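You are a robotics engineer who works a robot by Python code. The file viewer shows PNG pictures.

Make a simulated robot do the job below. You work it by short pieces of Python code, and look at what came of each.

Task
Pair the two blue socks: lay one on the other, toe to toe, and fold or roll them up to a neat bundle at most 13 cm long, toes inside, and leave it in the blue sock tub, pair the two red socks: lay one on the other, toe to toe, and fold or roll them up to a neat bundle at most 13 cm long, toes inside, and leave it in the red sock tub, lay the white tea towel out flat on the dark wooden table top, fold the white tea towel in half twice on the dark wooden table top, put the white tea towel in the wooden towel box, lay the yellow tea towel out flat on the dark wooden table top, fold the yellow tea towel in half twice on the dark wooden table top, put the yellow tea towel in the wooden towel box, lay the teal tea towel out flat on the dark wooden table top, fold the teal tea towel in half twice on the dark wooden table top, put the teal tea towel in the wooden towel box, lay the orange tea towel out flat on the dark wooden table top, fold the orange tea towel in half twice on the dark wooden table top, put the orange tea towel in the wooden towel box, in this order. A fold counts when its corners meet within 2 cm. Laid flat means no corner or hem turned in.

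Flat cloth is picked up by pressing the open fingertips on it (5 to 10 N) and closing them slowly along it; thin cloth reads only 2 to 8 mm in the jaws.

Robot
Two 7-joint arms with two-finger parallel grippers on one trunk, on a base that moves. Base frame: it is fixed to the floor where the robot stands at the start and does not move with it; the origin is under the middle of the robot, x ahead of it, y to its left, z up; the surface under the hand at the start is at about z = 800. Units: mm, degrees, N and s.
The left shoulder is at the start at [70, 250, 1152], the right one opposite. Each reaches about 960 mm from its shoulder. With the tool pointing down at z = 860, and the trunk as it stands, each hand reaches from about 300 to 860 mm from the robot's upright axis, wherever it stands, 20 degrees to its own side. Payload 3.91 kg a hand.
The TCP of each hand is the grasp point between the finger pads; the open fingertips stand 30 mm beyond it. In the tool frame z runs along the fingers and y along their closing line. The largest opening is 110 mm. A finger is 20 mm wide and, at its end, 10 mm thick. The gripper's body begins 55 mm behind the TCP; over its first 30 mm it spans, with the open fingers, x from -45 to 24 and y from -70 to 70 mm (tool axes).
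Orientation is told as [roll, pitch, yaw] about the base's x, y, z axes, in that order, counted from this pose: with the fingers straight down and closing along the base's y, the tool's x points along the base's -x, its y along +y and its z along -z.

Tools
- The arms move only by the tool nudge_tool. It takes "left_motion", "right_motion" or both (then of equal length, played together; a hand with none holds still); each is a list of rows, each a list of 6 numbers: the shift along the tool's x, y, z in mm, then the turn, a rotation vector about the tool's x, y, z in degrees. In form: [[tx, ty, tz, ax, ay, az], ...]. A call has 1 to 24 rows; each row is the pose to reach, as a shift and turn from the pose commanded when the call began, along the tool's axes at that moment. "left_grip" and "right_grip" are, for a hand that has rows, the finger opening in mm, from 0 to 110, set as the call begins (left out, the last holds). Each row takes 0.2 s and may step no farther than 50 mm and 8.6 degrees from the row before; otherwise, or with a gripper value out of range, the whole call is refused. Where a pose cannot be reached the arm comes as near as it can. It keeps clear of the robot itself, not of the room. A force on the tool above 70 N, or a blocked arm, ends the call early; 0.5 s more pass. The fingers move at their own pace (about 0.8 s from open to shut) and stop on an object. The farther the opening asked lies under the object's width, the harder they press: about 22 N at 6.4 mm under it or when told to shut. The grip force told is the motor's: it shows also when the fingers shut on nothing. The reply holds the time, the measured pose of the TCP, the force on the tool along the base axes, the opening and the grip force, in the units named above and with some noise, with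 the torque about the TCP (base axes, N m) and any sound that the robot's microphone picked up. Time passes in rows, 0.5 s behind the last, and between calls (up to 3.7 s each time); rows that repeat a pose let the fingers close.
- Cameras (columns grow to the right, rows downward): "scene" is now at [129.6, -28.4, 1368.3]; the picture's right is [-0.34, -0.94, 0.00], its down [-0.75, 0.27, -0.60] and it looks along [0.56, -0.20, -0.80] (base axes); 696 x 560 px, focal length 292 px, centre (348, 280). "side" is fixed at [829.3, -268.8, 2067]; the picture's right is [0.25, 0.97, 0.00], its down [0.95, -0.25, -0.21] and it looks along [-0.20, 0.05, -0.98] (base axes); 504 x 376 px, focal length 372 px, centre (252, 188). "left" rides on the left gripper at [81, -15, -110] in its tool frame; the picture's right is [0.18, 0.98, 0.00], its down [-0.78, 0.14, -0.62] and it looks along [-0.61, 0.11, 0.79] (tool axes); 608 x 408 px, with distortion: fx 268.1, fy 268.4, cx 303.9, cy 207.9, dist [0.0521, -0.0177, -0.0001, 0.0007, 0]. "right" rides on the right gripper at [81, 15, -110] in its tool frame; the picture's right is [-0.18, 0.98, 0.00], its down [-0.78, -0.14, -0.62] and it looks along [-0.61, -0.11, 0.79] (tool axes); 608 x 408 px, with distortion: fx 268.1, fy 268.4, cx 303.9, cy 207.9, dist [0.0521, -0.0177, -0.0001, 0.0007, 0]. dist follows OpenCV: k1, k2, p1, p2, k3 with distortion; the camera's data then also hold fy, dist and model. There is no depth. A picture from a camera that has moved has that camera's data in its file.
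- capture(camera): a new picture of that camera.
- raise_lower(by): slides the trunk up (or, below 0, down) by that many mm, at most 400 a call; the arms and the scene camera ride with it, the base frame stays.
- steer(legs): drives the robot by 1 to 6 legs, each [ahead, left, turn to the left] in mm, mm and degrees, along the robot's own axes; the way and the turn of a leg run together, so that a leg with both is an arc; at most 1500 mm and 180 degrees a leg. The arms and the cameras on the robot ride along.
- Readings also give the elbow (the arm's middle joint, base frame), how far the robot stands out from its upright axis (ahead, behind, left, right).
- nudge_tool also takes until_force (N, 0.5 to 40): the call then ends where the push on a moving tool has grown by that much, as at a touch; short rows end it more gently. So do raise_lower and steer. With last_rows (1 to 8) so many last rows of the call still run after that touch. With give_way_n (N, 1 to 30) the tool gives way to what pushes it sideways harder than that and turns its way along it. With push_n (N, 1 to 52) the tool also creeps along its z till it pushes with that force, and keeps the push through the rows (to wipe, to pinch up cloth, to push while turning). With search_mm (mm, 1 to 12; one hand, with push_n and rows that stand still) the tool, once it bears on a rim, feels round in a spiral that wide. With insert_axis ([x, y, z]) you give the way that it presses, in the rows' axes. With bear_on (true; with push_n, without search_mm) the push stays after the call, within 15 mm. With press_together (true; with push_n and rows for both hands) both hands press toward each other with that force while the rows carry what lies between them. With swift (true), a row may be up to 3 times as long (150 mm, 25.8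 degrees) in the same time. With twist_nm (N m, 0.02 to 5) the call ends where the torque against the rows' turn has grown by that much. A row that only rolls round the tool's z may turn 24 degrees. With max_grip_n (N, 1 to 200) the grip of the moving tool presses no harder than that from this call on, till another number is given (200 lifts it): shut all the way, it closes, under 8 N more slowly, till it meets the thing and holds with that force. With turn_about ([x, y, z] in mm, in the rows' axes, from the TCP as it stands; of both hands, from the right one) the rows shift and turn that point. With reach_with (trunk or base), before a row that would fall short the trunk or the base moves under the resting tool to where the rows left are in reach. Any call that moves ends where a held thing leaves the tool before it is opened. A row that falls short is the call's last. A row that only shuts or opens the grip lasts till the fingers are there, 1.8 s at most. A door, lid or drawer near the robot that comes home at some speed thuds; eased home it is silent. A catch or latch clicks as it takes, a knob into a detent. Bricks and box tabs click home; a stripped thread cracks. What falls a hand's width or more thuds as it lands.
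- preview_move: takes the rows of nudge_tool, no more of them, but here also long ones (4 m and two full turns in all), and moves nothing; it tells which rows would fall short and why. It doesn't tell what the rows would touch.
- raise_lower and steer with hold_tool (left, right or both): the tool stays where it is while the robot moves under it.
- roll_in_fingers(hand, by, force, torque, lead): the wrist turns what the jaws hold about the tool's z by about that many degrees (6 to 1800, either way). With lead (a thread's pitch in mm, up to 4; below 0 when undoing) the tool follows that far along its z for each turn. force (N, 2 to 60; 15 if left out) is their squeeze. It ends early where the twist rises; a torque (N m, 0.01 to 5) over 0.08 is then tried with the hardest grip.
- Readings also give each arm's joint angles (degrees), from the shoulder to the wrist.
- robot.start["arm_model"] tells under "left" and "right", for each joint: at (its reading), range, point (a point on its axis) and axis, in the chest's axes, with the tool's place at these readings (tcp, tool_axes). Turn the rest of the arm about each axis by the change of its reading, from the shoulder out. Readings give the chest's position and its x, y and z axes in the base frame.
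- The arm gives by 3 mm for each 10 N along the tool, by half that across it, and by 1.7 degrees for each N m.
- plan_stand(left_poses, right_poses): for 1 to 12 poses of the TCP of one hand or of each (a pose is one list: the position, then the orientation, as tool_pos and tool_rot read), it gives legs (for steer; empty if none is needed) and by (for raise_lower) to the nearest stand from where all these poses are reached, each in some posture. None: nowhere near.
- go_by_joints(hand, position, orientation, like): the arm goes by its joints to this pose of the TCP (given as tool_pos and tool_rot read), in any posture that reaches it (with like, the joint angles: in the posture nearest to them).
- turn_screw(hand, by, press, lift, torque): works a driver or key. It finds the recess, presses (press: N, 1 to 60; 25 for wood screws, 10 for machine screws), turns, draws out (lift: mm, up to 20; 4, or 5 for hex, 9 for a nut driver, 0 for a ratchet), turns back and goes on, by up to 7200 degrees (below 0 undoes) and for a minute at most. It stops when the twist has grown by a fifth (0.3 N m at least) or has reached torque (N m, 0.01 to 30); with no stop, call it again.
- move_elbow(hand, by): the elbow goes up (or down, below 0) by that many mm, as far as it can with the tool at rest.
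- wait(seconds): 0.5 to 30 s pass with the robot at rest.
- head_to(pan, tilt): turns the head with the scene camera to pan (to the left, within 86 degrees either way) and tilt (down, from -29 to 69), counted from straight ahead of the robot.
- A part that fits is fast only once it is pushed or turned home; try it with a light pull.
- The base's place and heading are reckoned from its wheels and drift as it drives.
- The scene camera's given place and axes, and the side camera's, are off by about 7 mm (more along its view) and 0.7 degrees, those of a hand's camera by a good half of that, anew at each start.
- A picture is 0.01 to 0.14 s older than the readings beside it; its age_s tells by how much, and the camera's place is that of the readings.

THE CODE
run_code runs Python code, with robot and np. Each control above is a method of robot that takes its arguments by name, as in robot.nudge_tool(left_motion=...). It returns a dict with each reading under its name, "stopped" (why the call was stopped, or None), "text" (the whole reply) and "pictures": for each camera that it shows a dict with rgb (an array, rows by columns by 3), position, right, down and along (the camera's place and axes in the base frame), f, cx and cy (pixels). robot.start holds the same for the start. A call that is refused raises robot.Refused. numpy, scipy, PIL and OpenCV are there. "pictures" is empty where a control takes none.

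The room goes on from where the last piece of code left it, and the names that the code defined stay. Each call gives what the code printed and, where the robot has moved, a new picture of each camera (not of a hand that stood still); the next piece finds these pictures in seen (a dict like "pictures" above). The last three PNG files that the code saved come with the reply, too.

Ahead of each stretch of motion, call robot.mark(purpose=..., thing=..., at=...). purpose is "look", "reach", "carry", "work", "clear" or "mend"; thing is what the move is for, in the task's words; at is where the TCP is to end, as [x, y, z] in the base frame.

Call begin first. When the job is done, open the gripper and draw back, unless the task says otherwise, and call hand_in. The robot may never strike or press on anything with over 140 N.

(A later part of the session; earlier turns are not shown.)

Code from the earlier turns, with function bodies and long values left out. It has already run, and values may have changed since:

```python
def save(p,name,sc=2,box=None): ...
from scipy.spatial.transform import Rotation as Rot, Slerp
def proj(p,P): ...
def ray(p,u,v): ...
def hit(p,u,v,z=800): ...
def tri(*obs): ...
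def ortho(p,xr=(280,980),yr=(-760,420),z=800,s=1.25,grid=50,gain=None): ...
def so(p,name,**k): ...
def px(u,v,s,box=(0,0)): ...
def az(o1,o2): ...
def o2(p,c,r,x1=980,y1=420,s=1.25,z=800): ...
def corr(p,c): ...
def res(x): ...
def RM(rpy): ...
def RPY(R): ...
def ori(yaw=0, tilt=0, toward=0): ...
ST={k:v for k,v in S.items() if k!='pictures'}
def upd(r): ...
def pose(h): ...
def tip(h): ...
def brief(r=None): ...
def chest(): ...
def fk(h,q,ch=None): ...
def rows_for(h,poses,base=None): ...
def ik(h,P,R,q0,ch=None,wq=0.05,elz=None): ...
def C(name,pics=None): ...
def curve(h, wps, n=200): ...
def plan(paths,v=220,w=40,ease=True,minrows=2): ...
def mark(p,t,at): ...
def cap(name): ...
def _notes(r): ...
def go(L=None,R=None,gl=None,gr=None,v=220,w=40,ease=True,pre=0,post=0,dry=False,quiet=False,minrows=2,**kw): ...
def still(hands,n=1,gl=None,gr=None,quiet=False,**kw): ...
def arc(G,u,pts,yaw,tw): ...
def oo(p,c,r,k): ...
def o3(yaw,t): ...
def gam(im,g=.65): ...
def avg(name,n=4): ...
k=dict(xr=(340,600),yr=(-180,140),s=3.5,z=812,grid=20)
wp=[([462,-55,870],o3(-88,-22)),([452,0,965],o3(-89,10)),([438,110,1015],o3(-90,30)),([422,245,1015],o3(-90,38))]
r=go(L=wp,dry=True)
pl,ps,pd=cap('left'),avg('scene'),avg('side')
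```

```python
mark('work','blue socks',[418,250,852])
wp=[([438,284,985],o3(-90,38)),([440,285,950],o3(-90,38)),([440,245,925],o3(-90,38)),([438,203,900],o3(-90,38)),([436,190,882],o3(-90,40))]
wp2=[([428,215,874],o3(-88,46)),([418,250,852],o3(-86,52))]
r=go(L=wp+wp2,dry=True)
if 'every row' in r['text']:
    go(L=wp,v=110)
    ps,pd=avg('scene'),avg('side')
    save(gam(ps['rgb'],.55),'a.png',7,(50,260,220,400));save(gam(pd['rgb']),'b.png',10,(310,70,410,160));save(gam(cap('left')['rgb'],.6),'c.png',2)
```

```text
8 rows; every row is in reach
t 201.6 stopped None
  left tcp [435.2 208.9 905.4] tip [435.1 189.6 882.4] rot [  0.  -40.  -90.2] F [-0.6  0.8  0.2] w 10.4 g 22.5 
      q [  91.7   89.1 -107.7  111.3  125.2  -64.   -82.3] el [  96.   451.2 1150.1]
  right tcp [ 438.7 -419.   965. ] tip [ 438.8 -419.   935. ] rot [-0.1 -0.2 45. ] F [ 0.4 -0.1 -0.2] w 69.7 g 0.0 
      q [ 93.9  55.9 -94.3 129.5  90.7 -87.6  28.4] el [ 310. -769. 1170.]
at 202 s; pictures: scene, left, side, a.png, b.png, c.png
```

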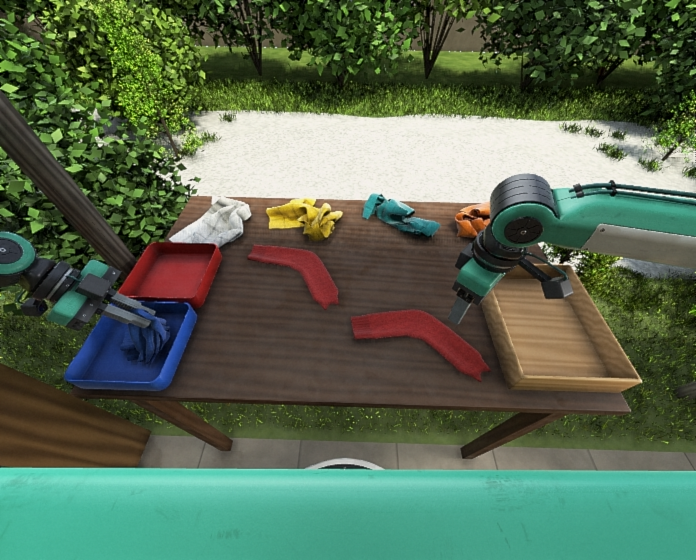

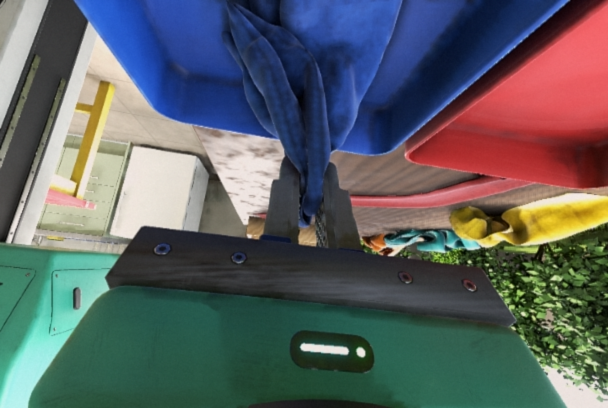

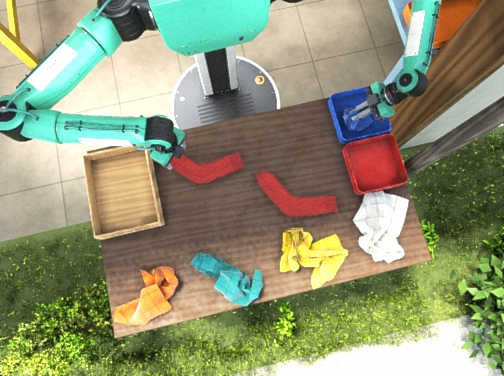

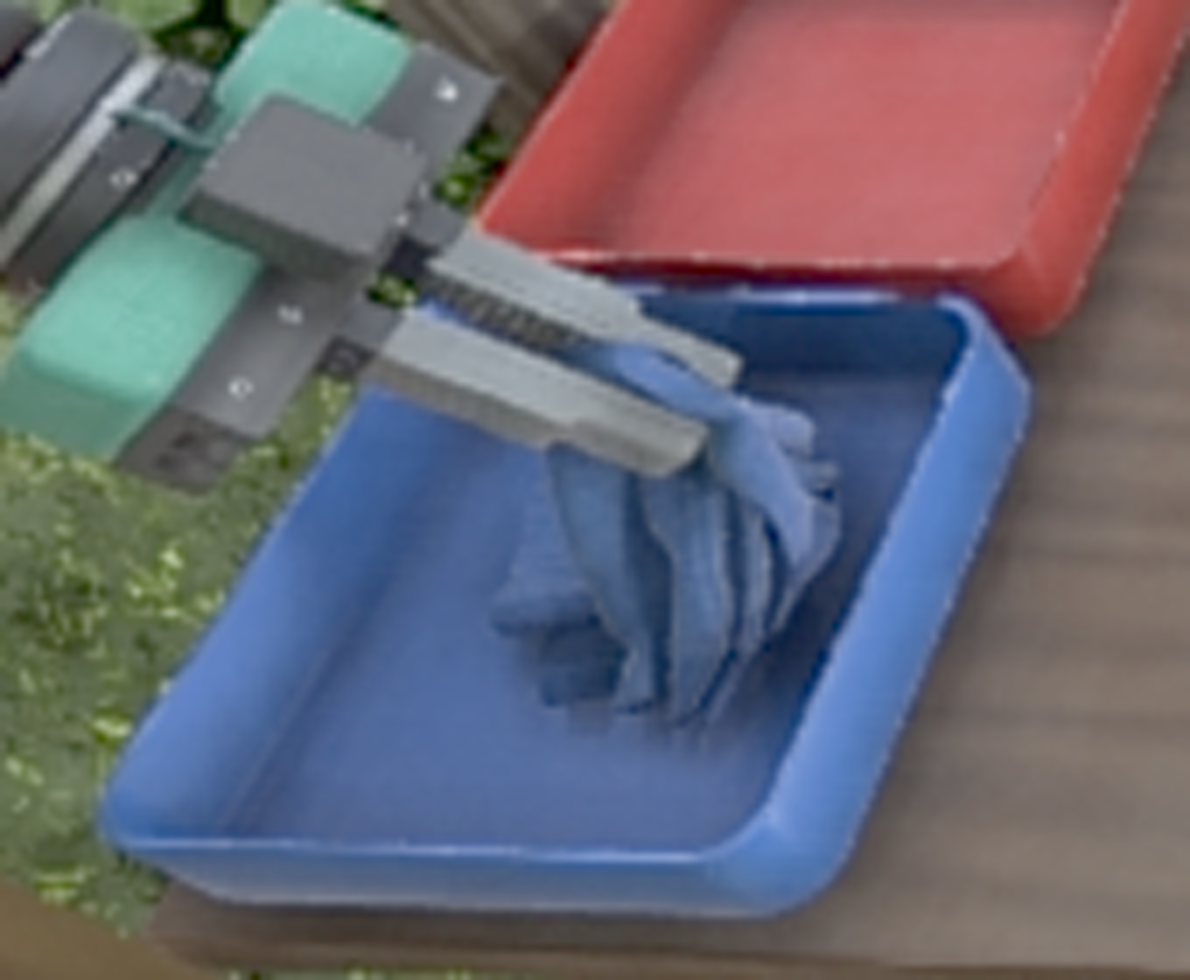

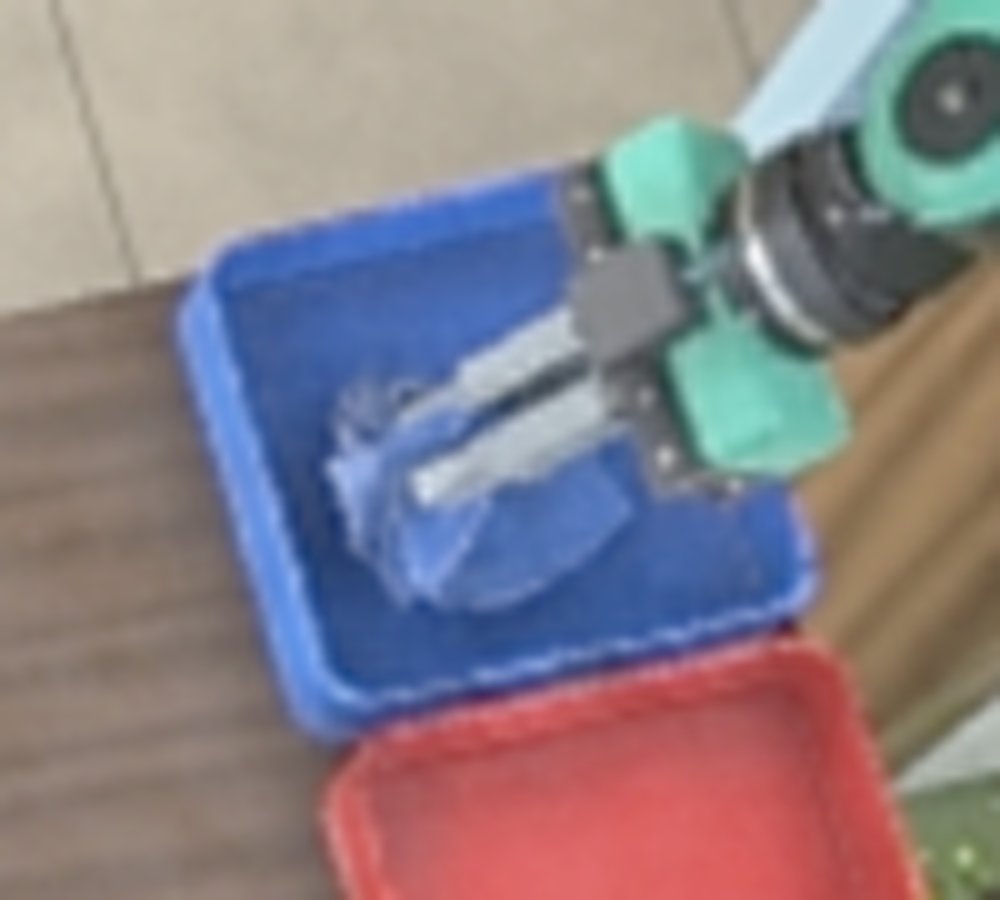

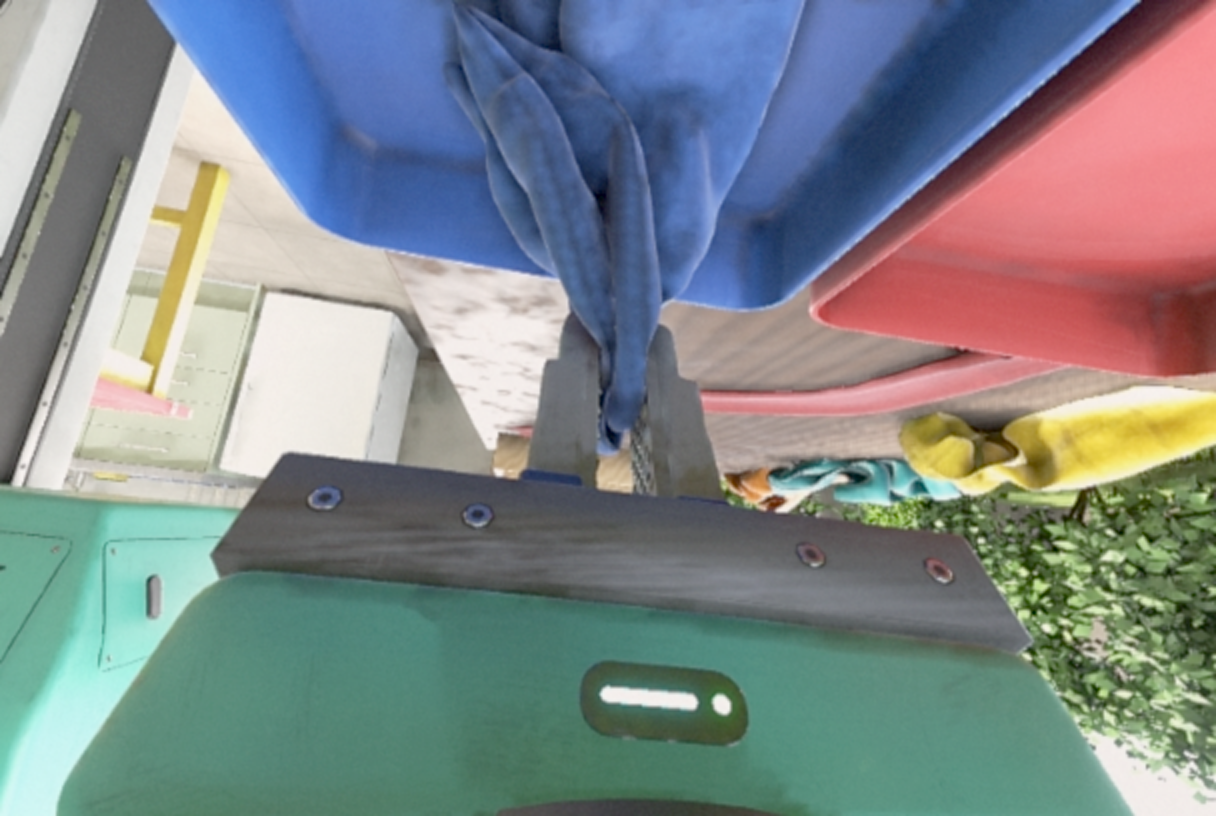

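```python
Ry=lambda a: Rot.from_euler('y',a,degrees=True).as_matrix()
mark('work','blue socks',[428,246,850])
wp=[([443,188,902],Ry(-12)@o3(-90,42)),([442,192,884],Ry(-14)@o3(-88,44)),([435,218,872],Ry(-13)@o3(-83,48)),([428,246,850],Ry(-10)@o3(-78,52))]
r=go(L=wp,dry=True)
if 'every row' in r['text']:
    go(L=wp,v=80)
    ps,pd=avg('scene'),avg('side')
    save(gam(ps['rgb'],.55),'a.png',7,(50,260,220,400));save(gam(pd['rgb']),'b.png',10,(310,70,410,160));save(gam(cap('left')['rgb'],.6),'c.png',2)
```

```text
5 rows; every row is in reach
t 203.7 stopped None
  left tcp [420.2 269.  866.9] tip [428.3 245.9 849.5] rot [ 16.4 -52.9 -90.9] F [-0.7  0.7  0.6] w 10.4 g 22.1 
      q [  86.2   97.  -114.2  105.1  147.5  -51.9 -111. ] el [  39.9  451.  1149.1]
  right tcp [ 438.6 -418.9  965. ] tip [ 438.7 -418.9  935. ] rot [-0.1 -0.2 45. ] F [ 0.3 -0.3 -0.3] w 69.7 g 0.1 
      q [ 93.9  55.9 -94.3 129.5  90.7 -87.6  28.4] el [ 310. -769. 1170.]
at 204 s; pictures: scene, left, side, a.png, b.png, c.png
```

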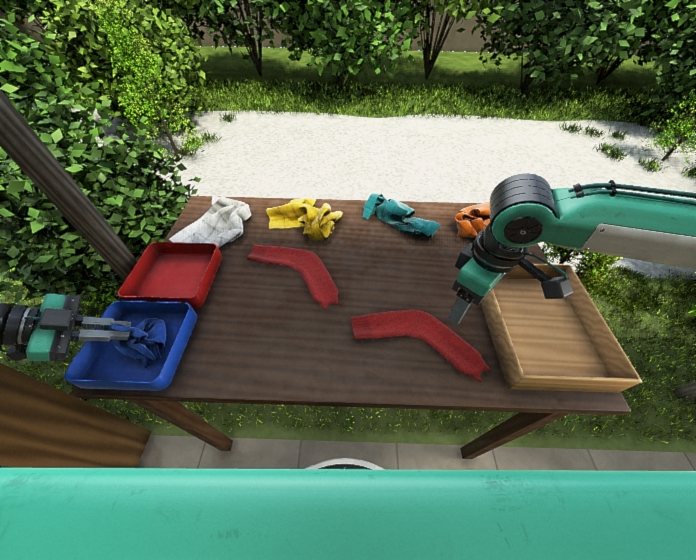

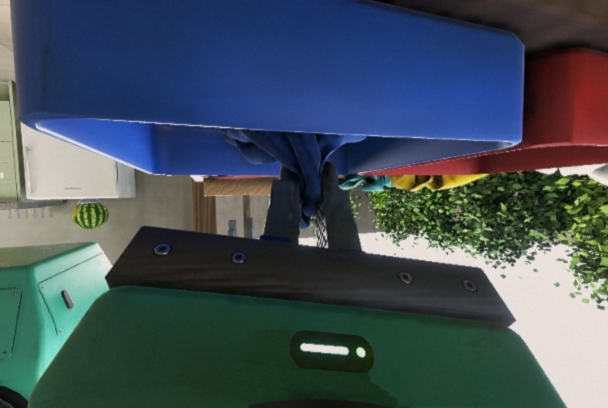

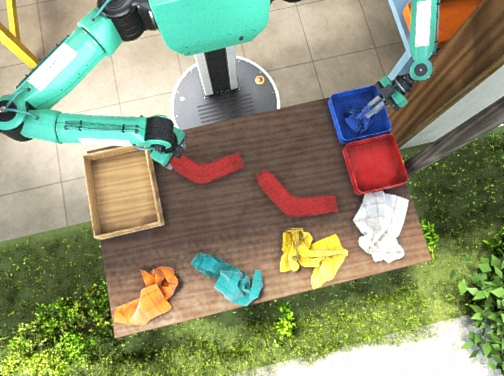

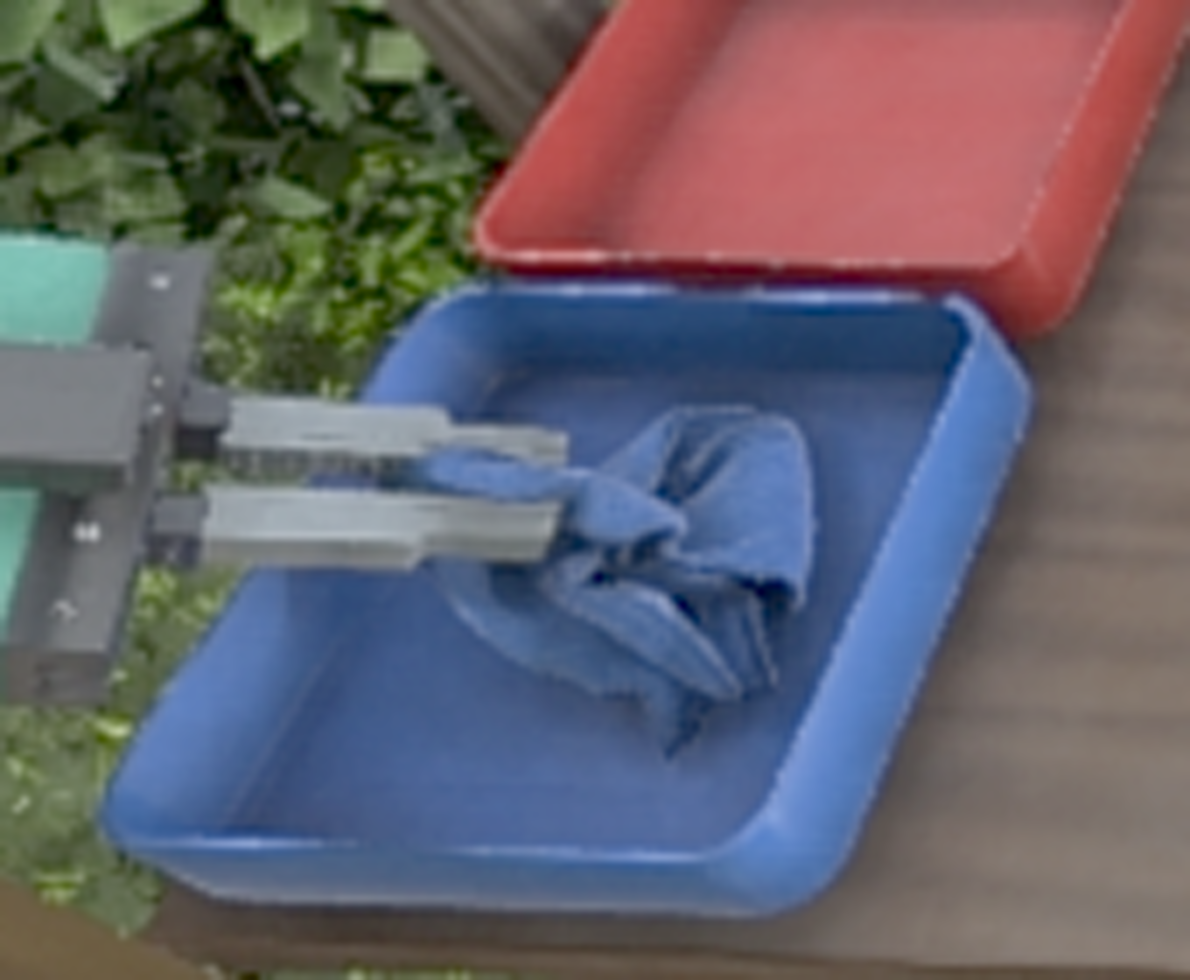

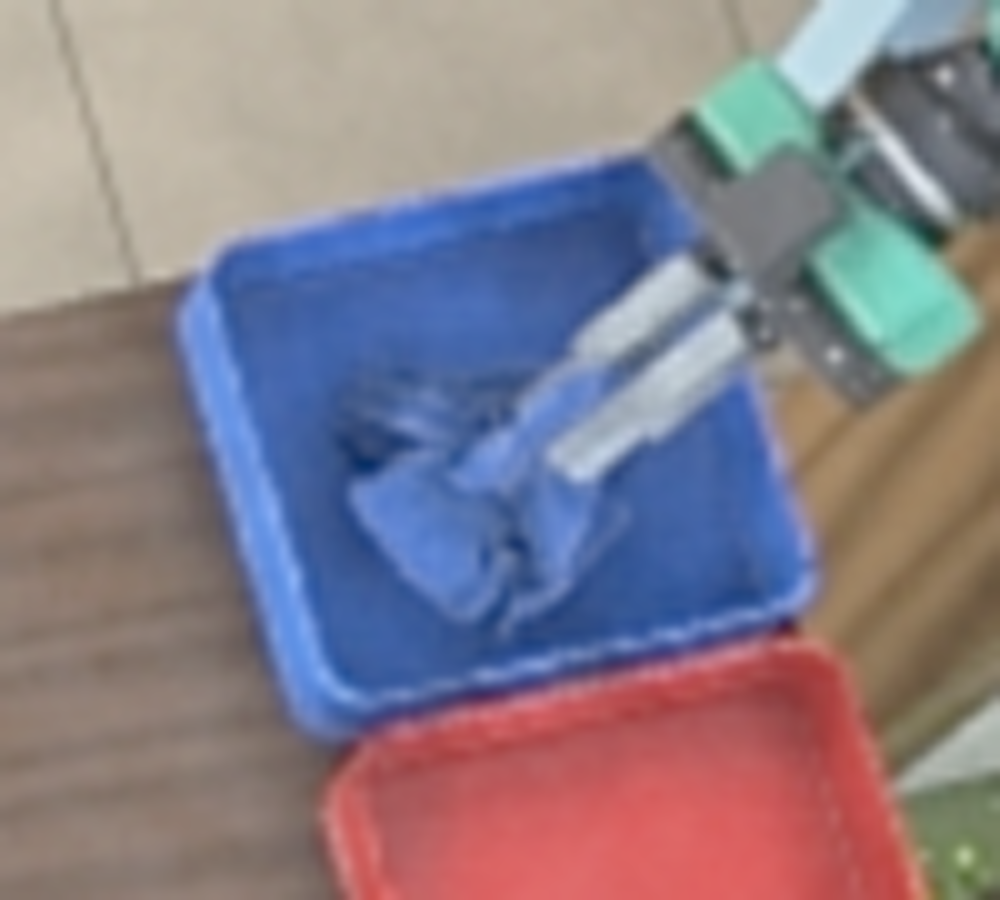

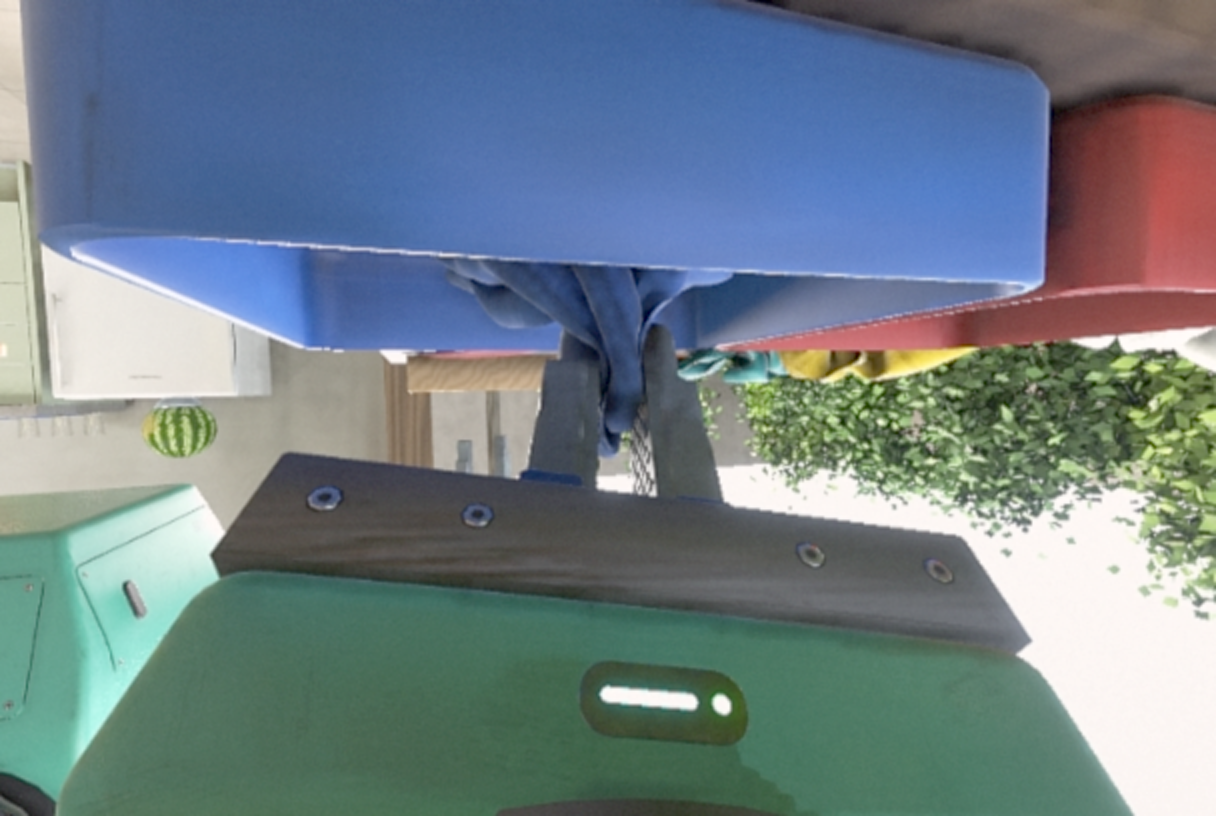

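```python
mark('mend','blue socks',[467,-88,810])
wp=[([434,222,915],Ry(-5)@o3(-86,44)),([438,215,1012],o3(-90,36)),([452,120,1008],o3(-90,34)),([460,92,950],o3(-90,34)),([463,15,888],o3(-90,10)),([466,-50,842],o3(-89,-22)),([468,-88,810],o3(-88,-42))]
r=go(L=wp,dry=True)
if 'every row' in r['text']:
    go(L=wp,v=170,quiet=True)
    save(gam(cap('left')['rgb'],.6),'b.png',2)
    still(['left'],1,gl=100,quiet=True)
    mark('reach','blue socks',[465,-100,880])
    go(L=[([468,-105,850],o3(-85,-32)),([466,-100,890],o3(-60,-12))],v=150)
    k=dict(xr=(340,600),yr=(-180,140),s=3.5,z=812,grid=20)
    so(avg('scene'),'a.png',gain=.65,**k);so(cap('left'),'c.png',gain=.7,**k)
```

```text
20 rows; every row is in reach
t 212.0 stopped None
  left tcp [ 470.1 -105.1  919.3] tip [466.9 -99.6 890. ] rot [  0.1  12.3 -59.7] F [ 0.5  0.1 -0.3] w 100.1 g 0.0 
      q [  96.    27.4 -103.9  112.9   95.5  -88.9   24.5] el [ 433.2  218.  1186. ]
  right tcp [ 438.6 -420.1  964.6] tip [ 438.7 -420.1  934.6] rot [-0.1 -0.2 45. ] F [ 0.3 -0.2 -0.4] w 69.7 g 0.1 
      q [ 94.5  56.  -94.4 129.7  91.1 -87.7  28.5] el [ 309.8 -769.  1169.9]
at 212 s; pictures: scene, left, side, b.png, a.png, c.png
```

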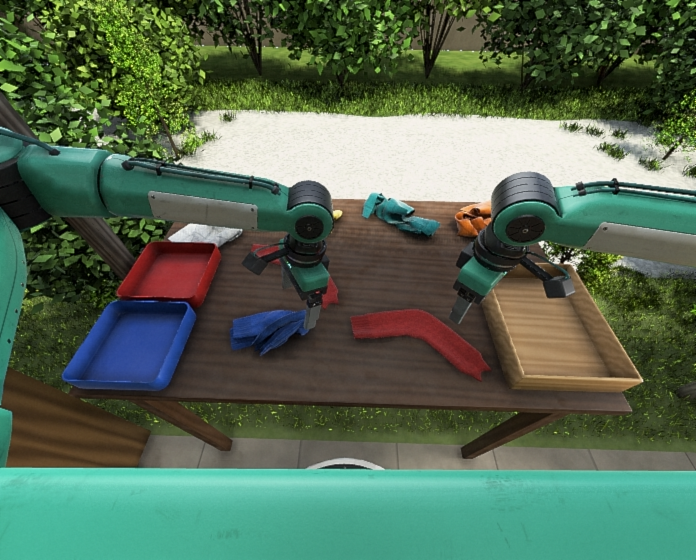

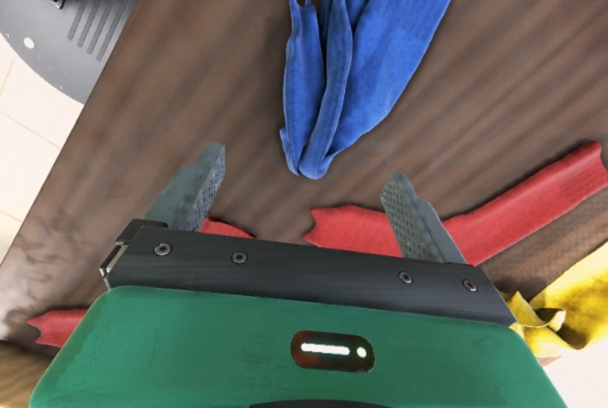

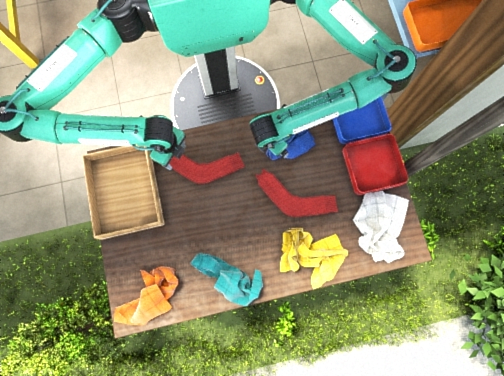

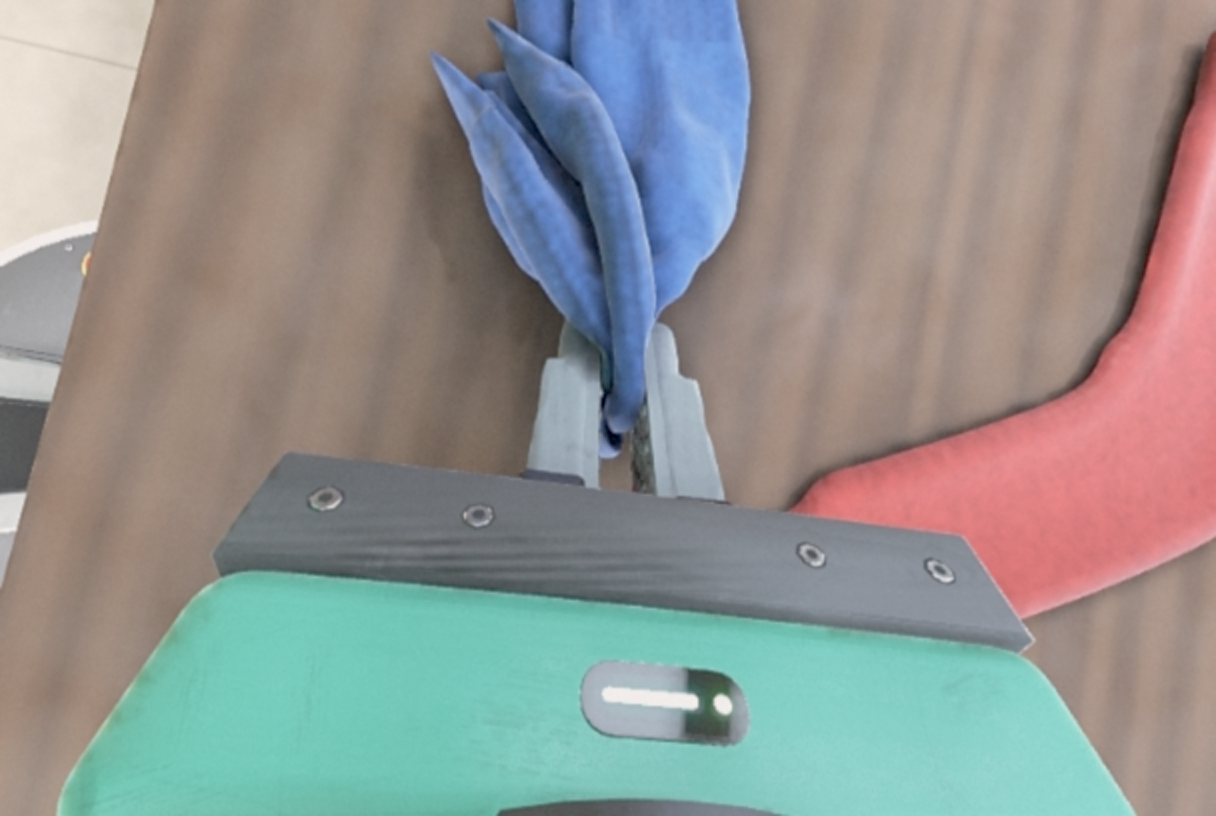

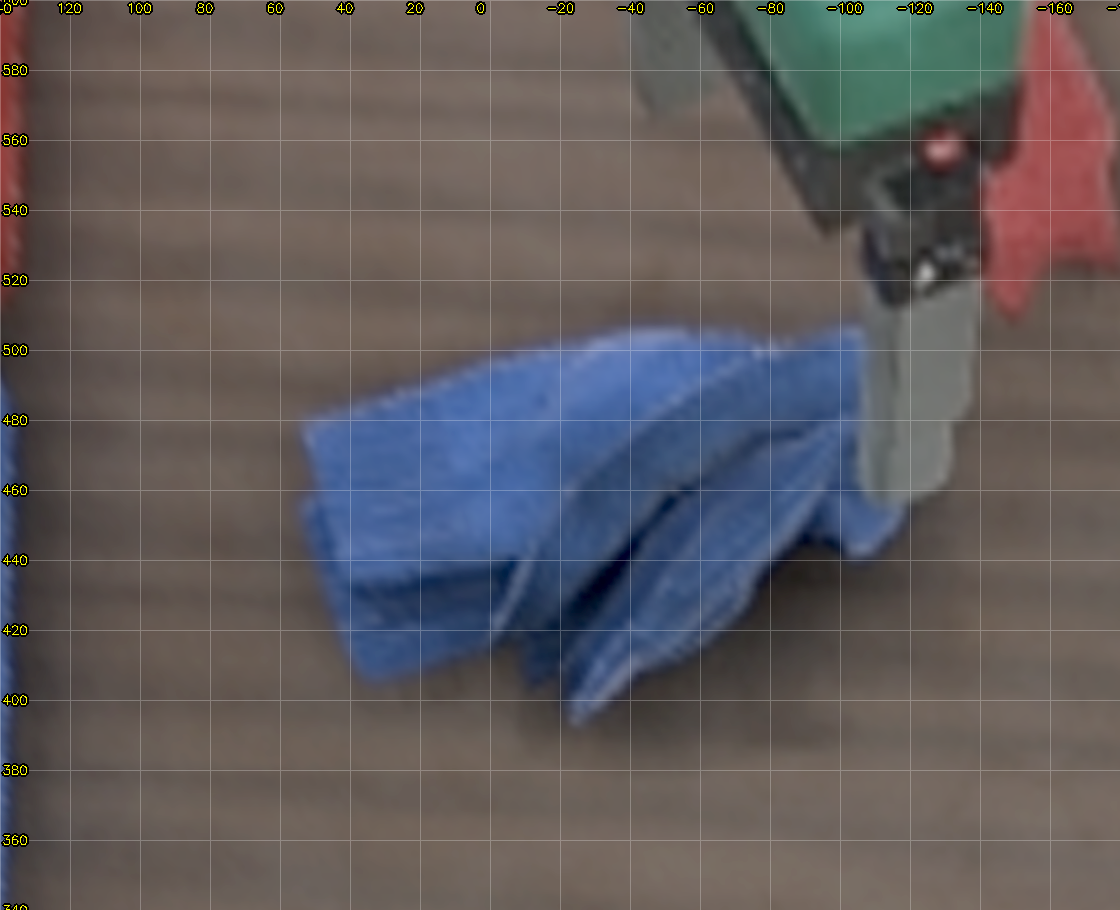

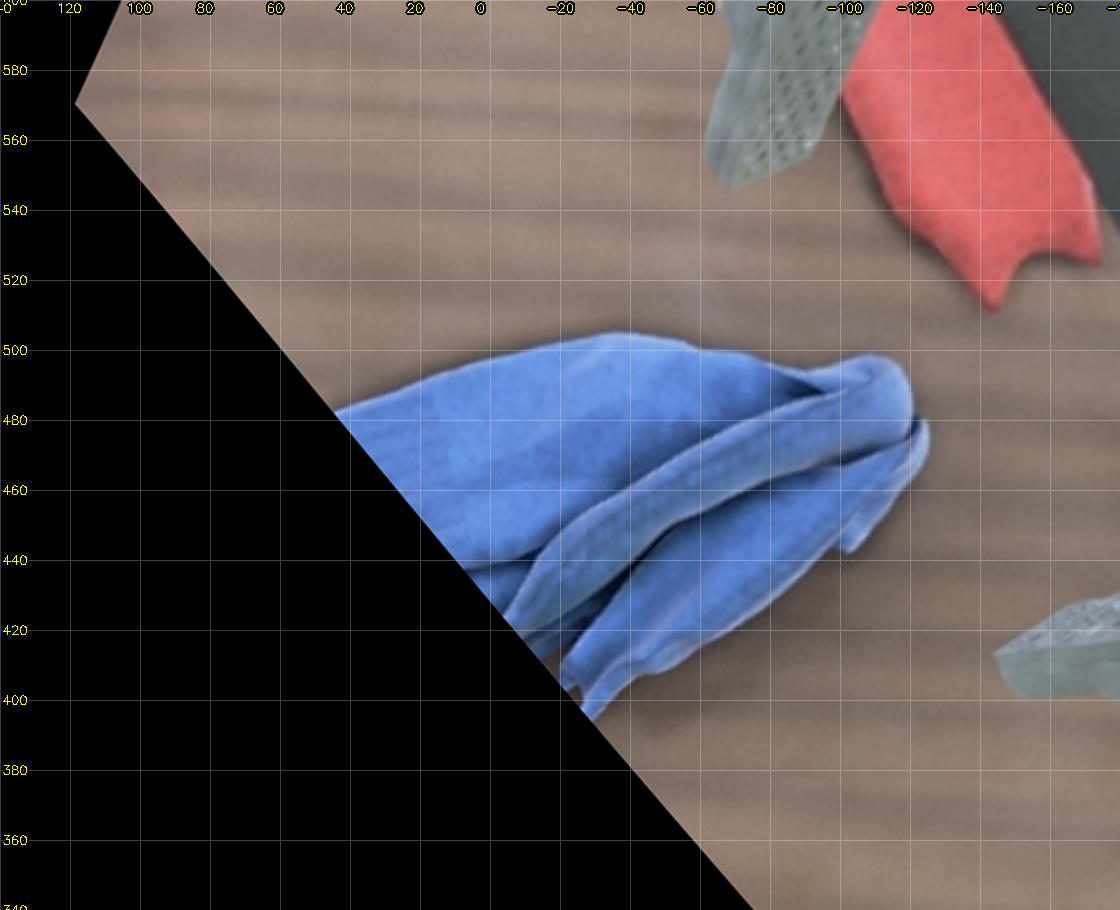

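```python
mark('mend','blue socks',[478,-22,824])
go(L=[([420,-95,875],ori(-110)),([396,-74,830],ori(-140))],gl=36,v=150,w=45,quiet=True)
go(L=[([430,-52,827],None),([476,-22,824],None)],v=70)
so(avg('scene'),'a.png',gain=.65,**k);so(cap('left'),'c.png',gain=.7,**k);so(avg('side'),'b.png',gain=.7,**k)
```

```text
t 216.6 stopped None
  left tcp [476.1 -22.  854.3] tip [475.9 -22.1 824.3] rot [  -0.1   -0.3 -139.9] F [-0.2  0.1 -0.1] w 36.1 g 0.1 
      q [  91.1   44.4 -109.4  119.5   81.4  -73.4  -63.7] el [ 370.  318. 1154.]
  right tcp [ 438.7 -419.9  964.6] tip [ 438.8 -419.9  934.6] rot [-0.1 -0.2 45. ] F [ 0.3 -0.4 -0.4] w 69.7 g 0.1 
      q [ 94.2  56.  -94.6 129.7  90.7 -87.5  28.5] el [ 310.1 -769.1 1171. ]
at 217 s; pictures: scene, left, side, a.png, c.png, b.png
```

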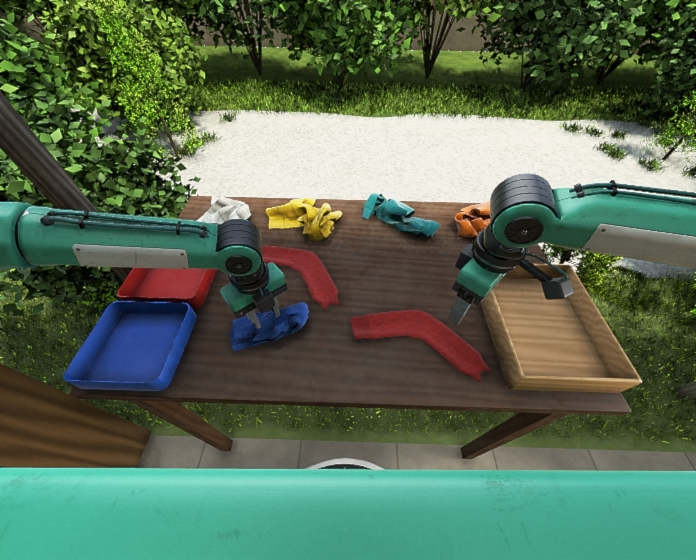

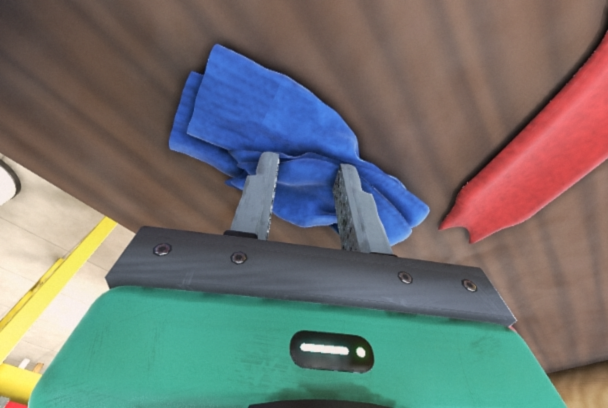

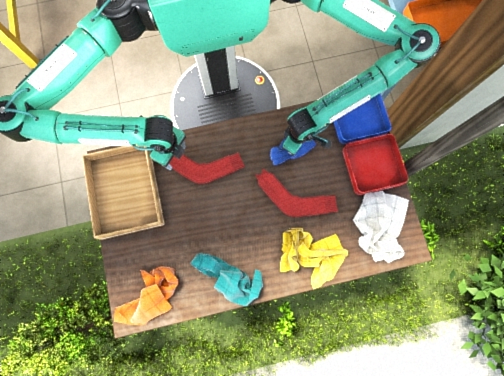

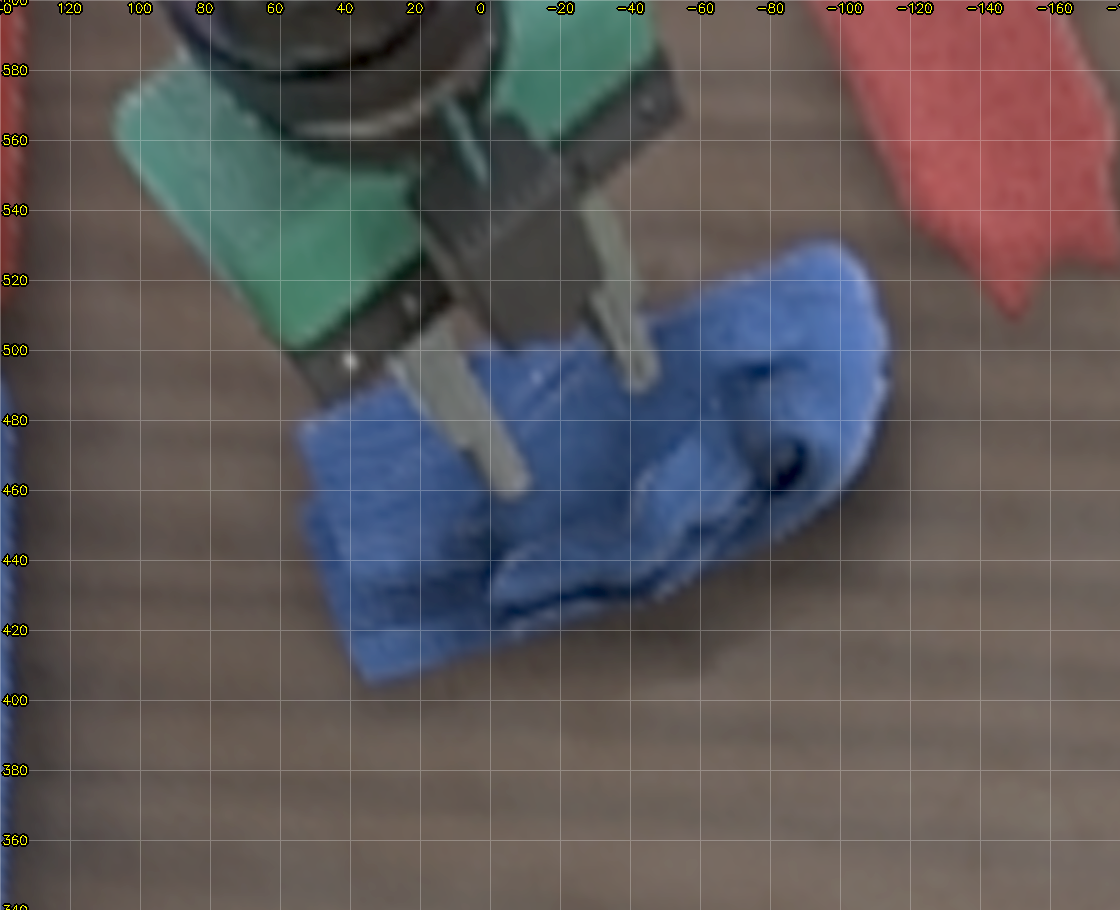

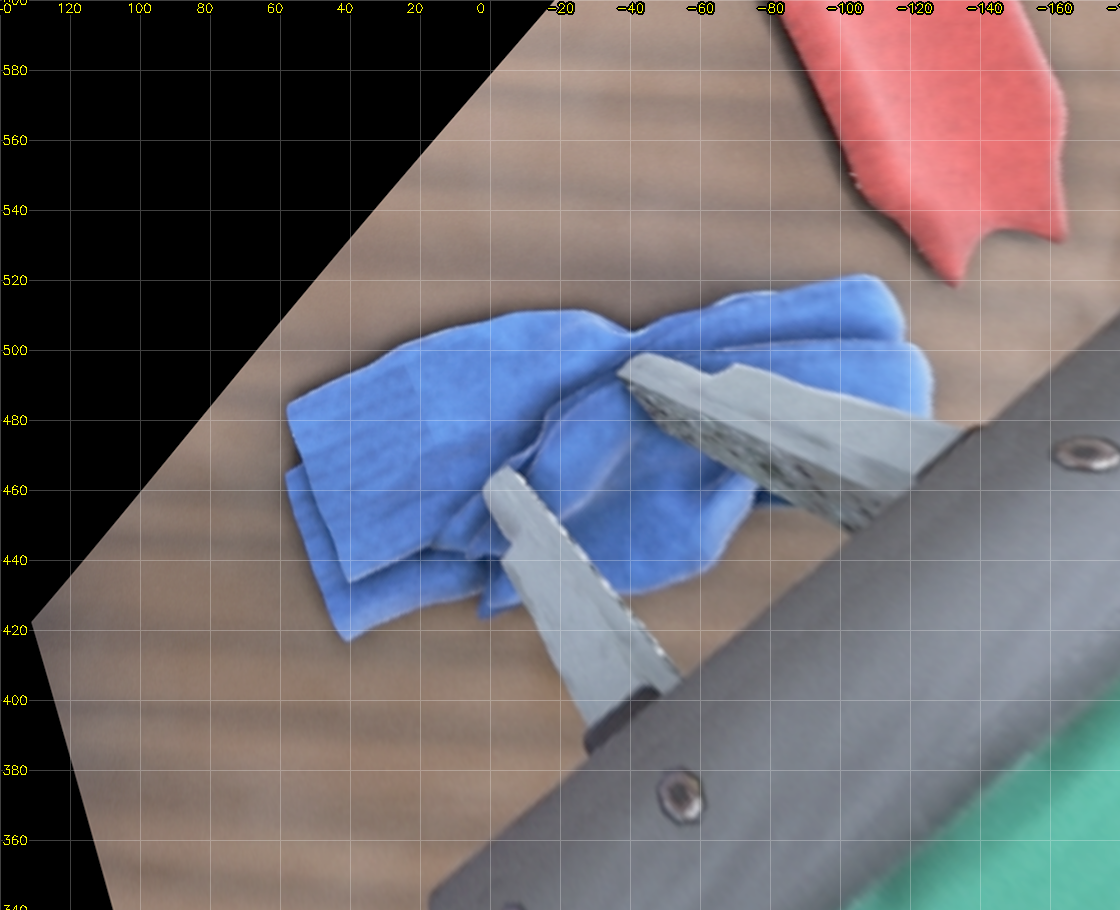

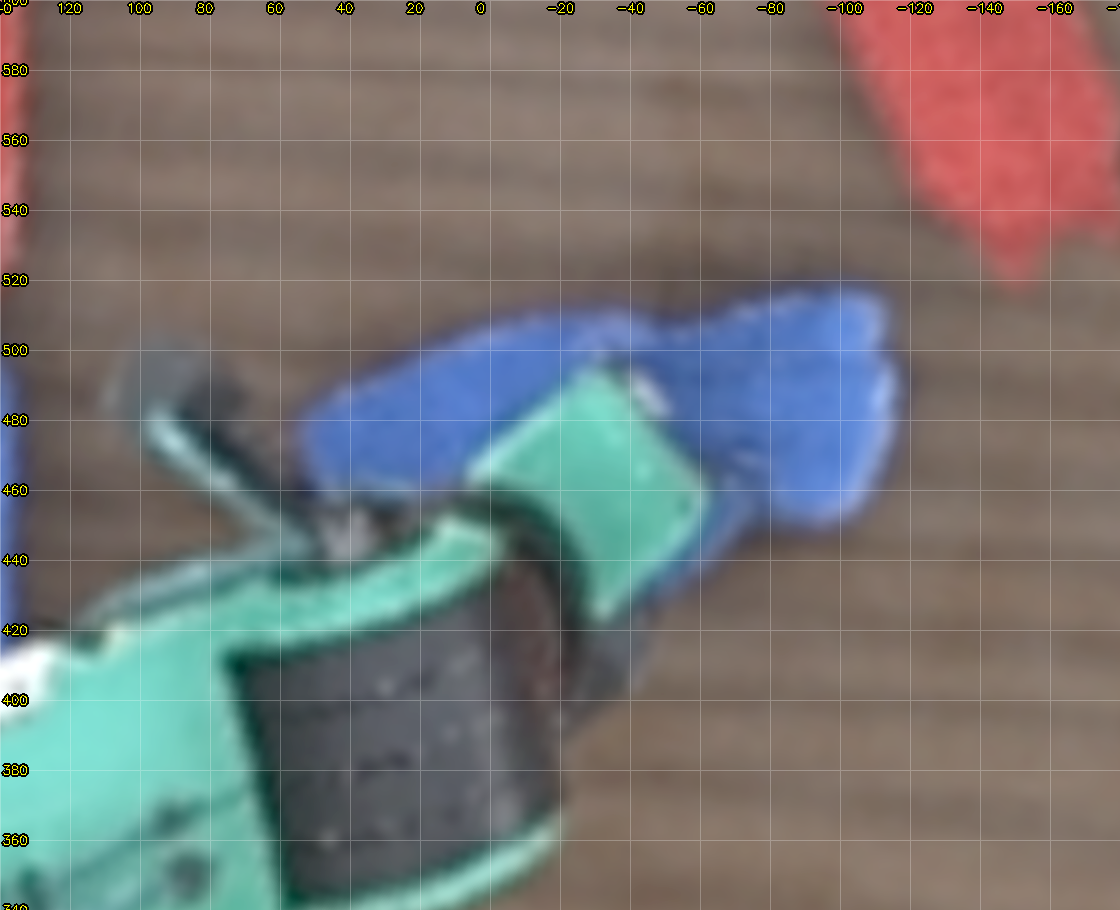

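```python
import inspect
brief()
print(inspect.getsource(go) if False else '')
ps=avg('side'); pc=avg('scene')
so(ps,'a.png',**k); so(pc,'b.png',**k)
save(pc,'c.png',2)
```

```text
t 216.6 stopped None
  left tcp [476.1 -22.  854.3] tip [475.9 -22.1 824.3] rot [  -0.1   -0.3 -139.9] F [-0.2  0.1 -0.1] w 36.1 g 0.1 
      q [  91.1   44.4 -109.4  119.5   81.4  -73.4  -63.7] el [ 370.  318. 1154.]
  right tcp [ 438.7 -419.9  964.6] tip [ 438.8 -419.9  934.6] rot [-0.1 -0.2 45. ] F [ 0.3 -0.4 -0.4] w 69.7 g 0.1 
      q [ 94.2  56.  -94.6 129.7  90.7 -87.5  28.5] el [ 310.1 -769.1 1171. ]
at 217 s; pictures: a.png, b.png, c.png
```

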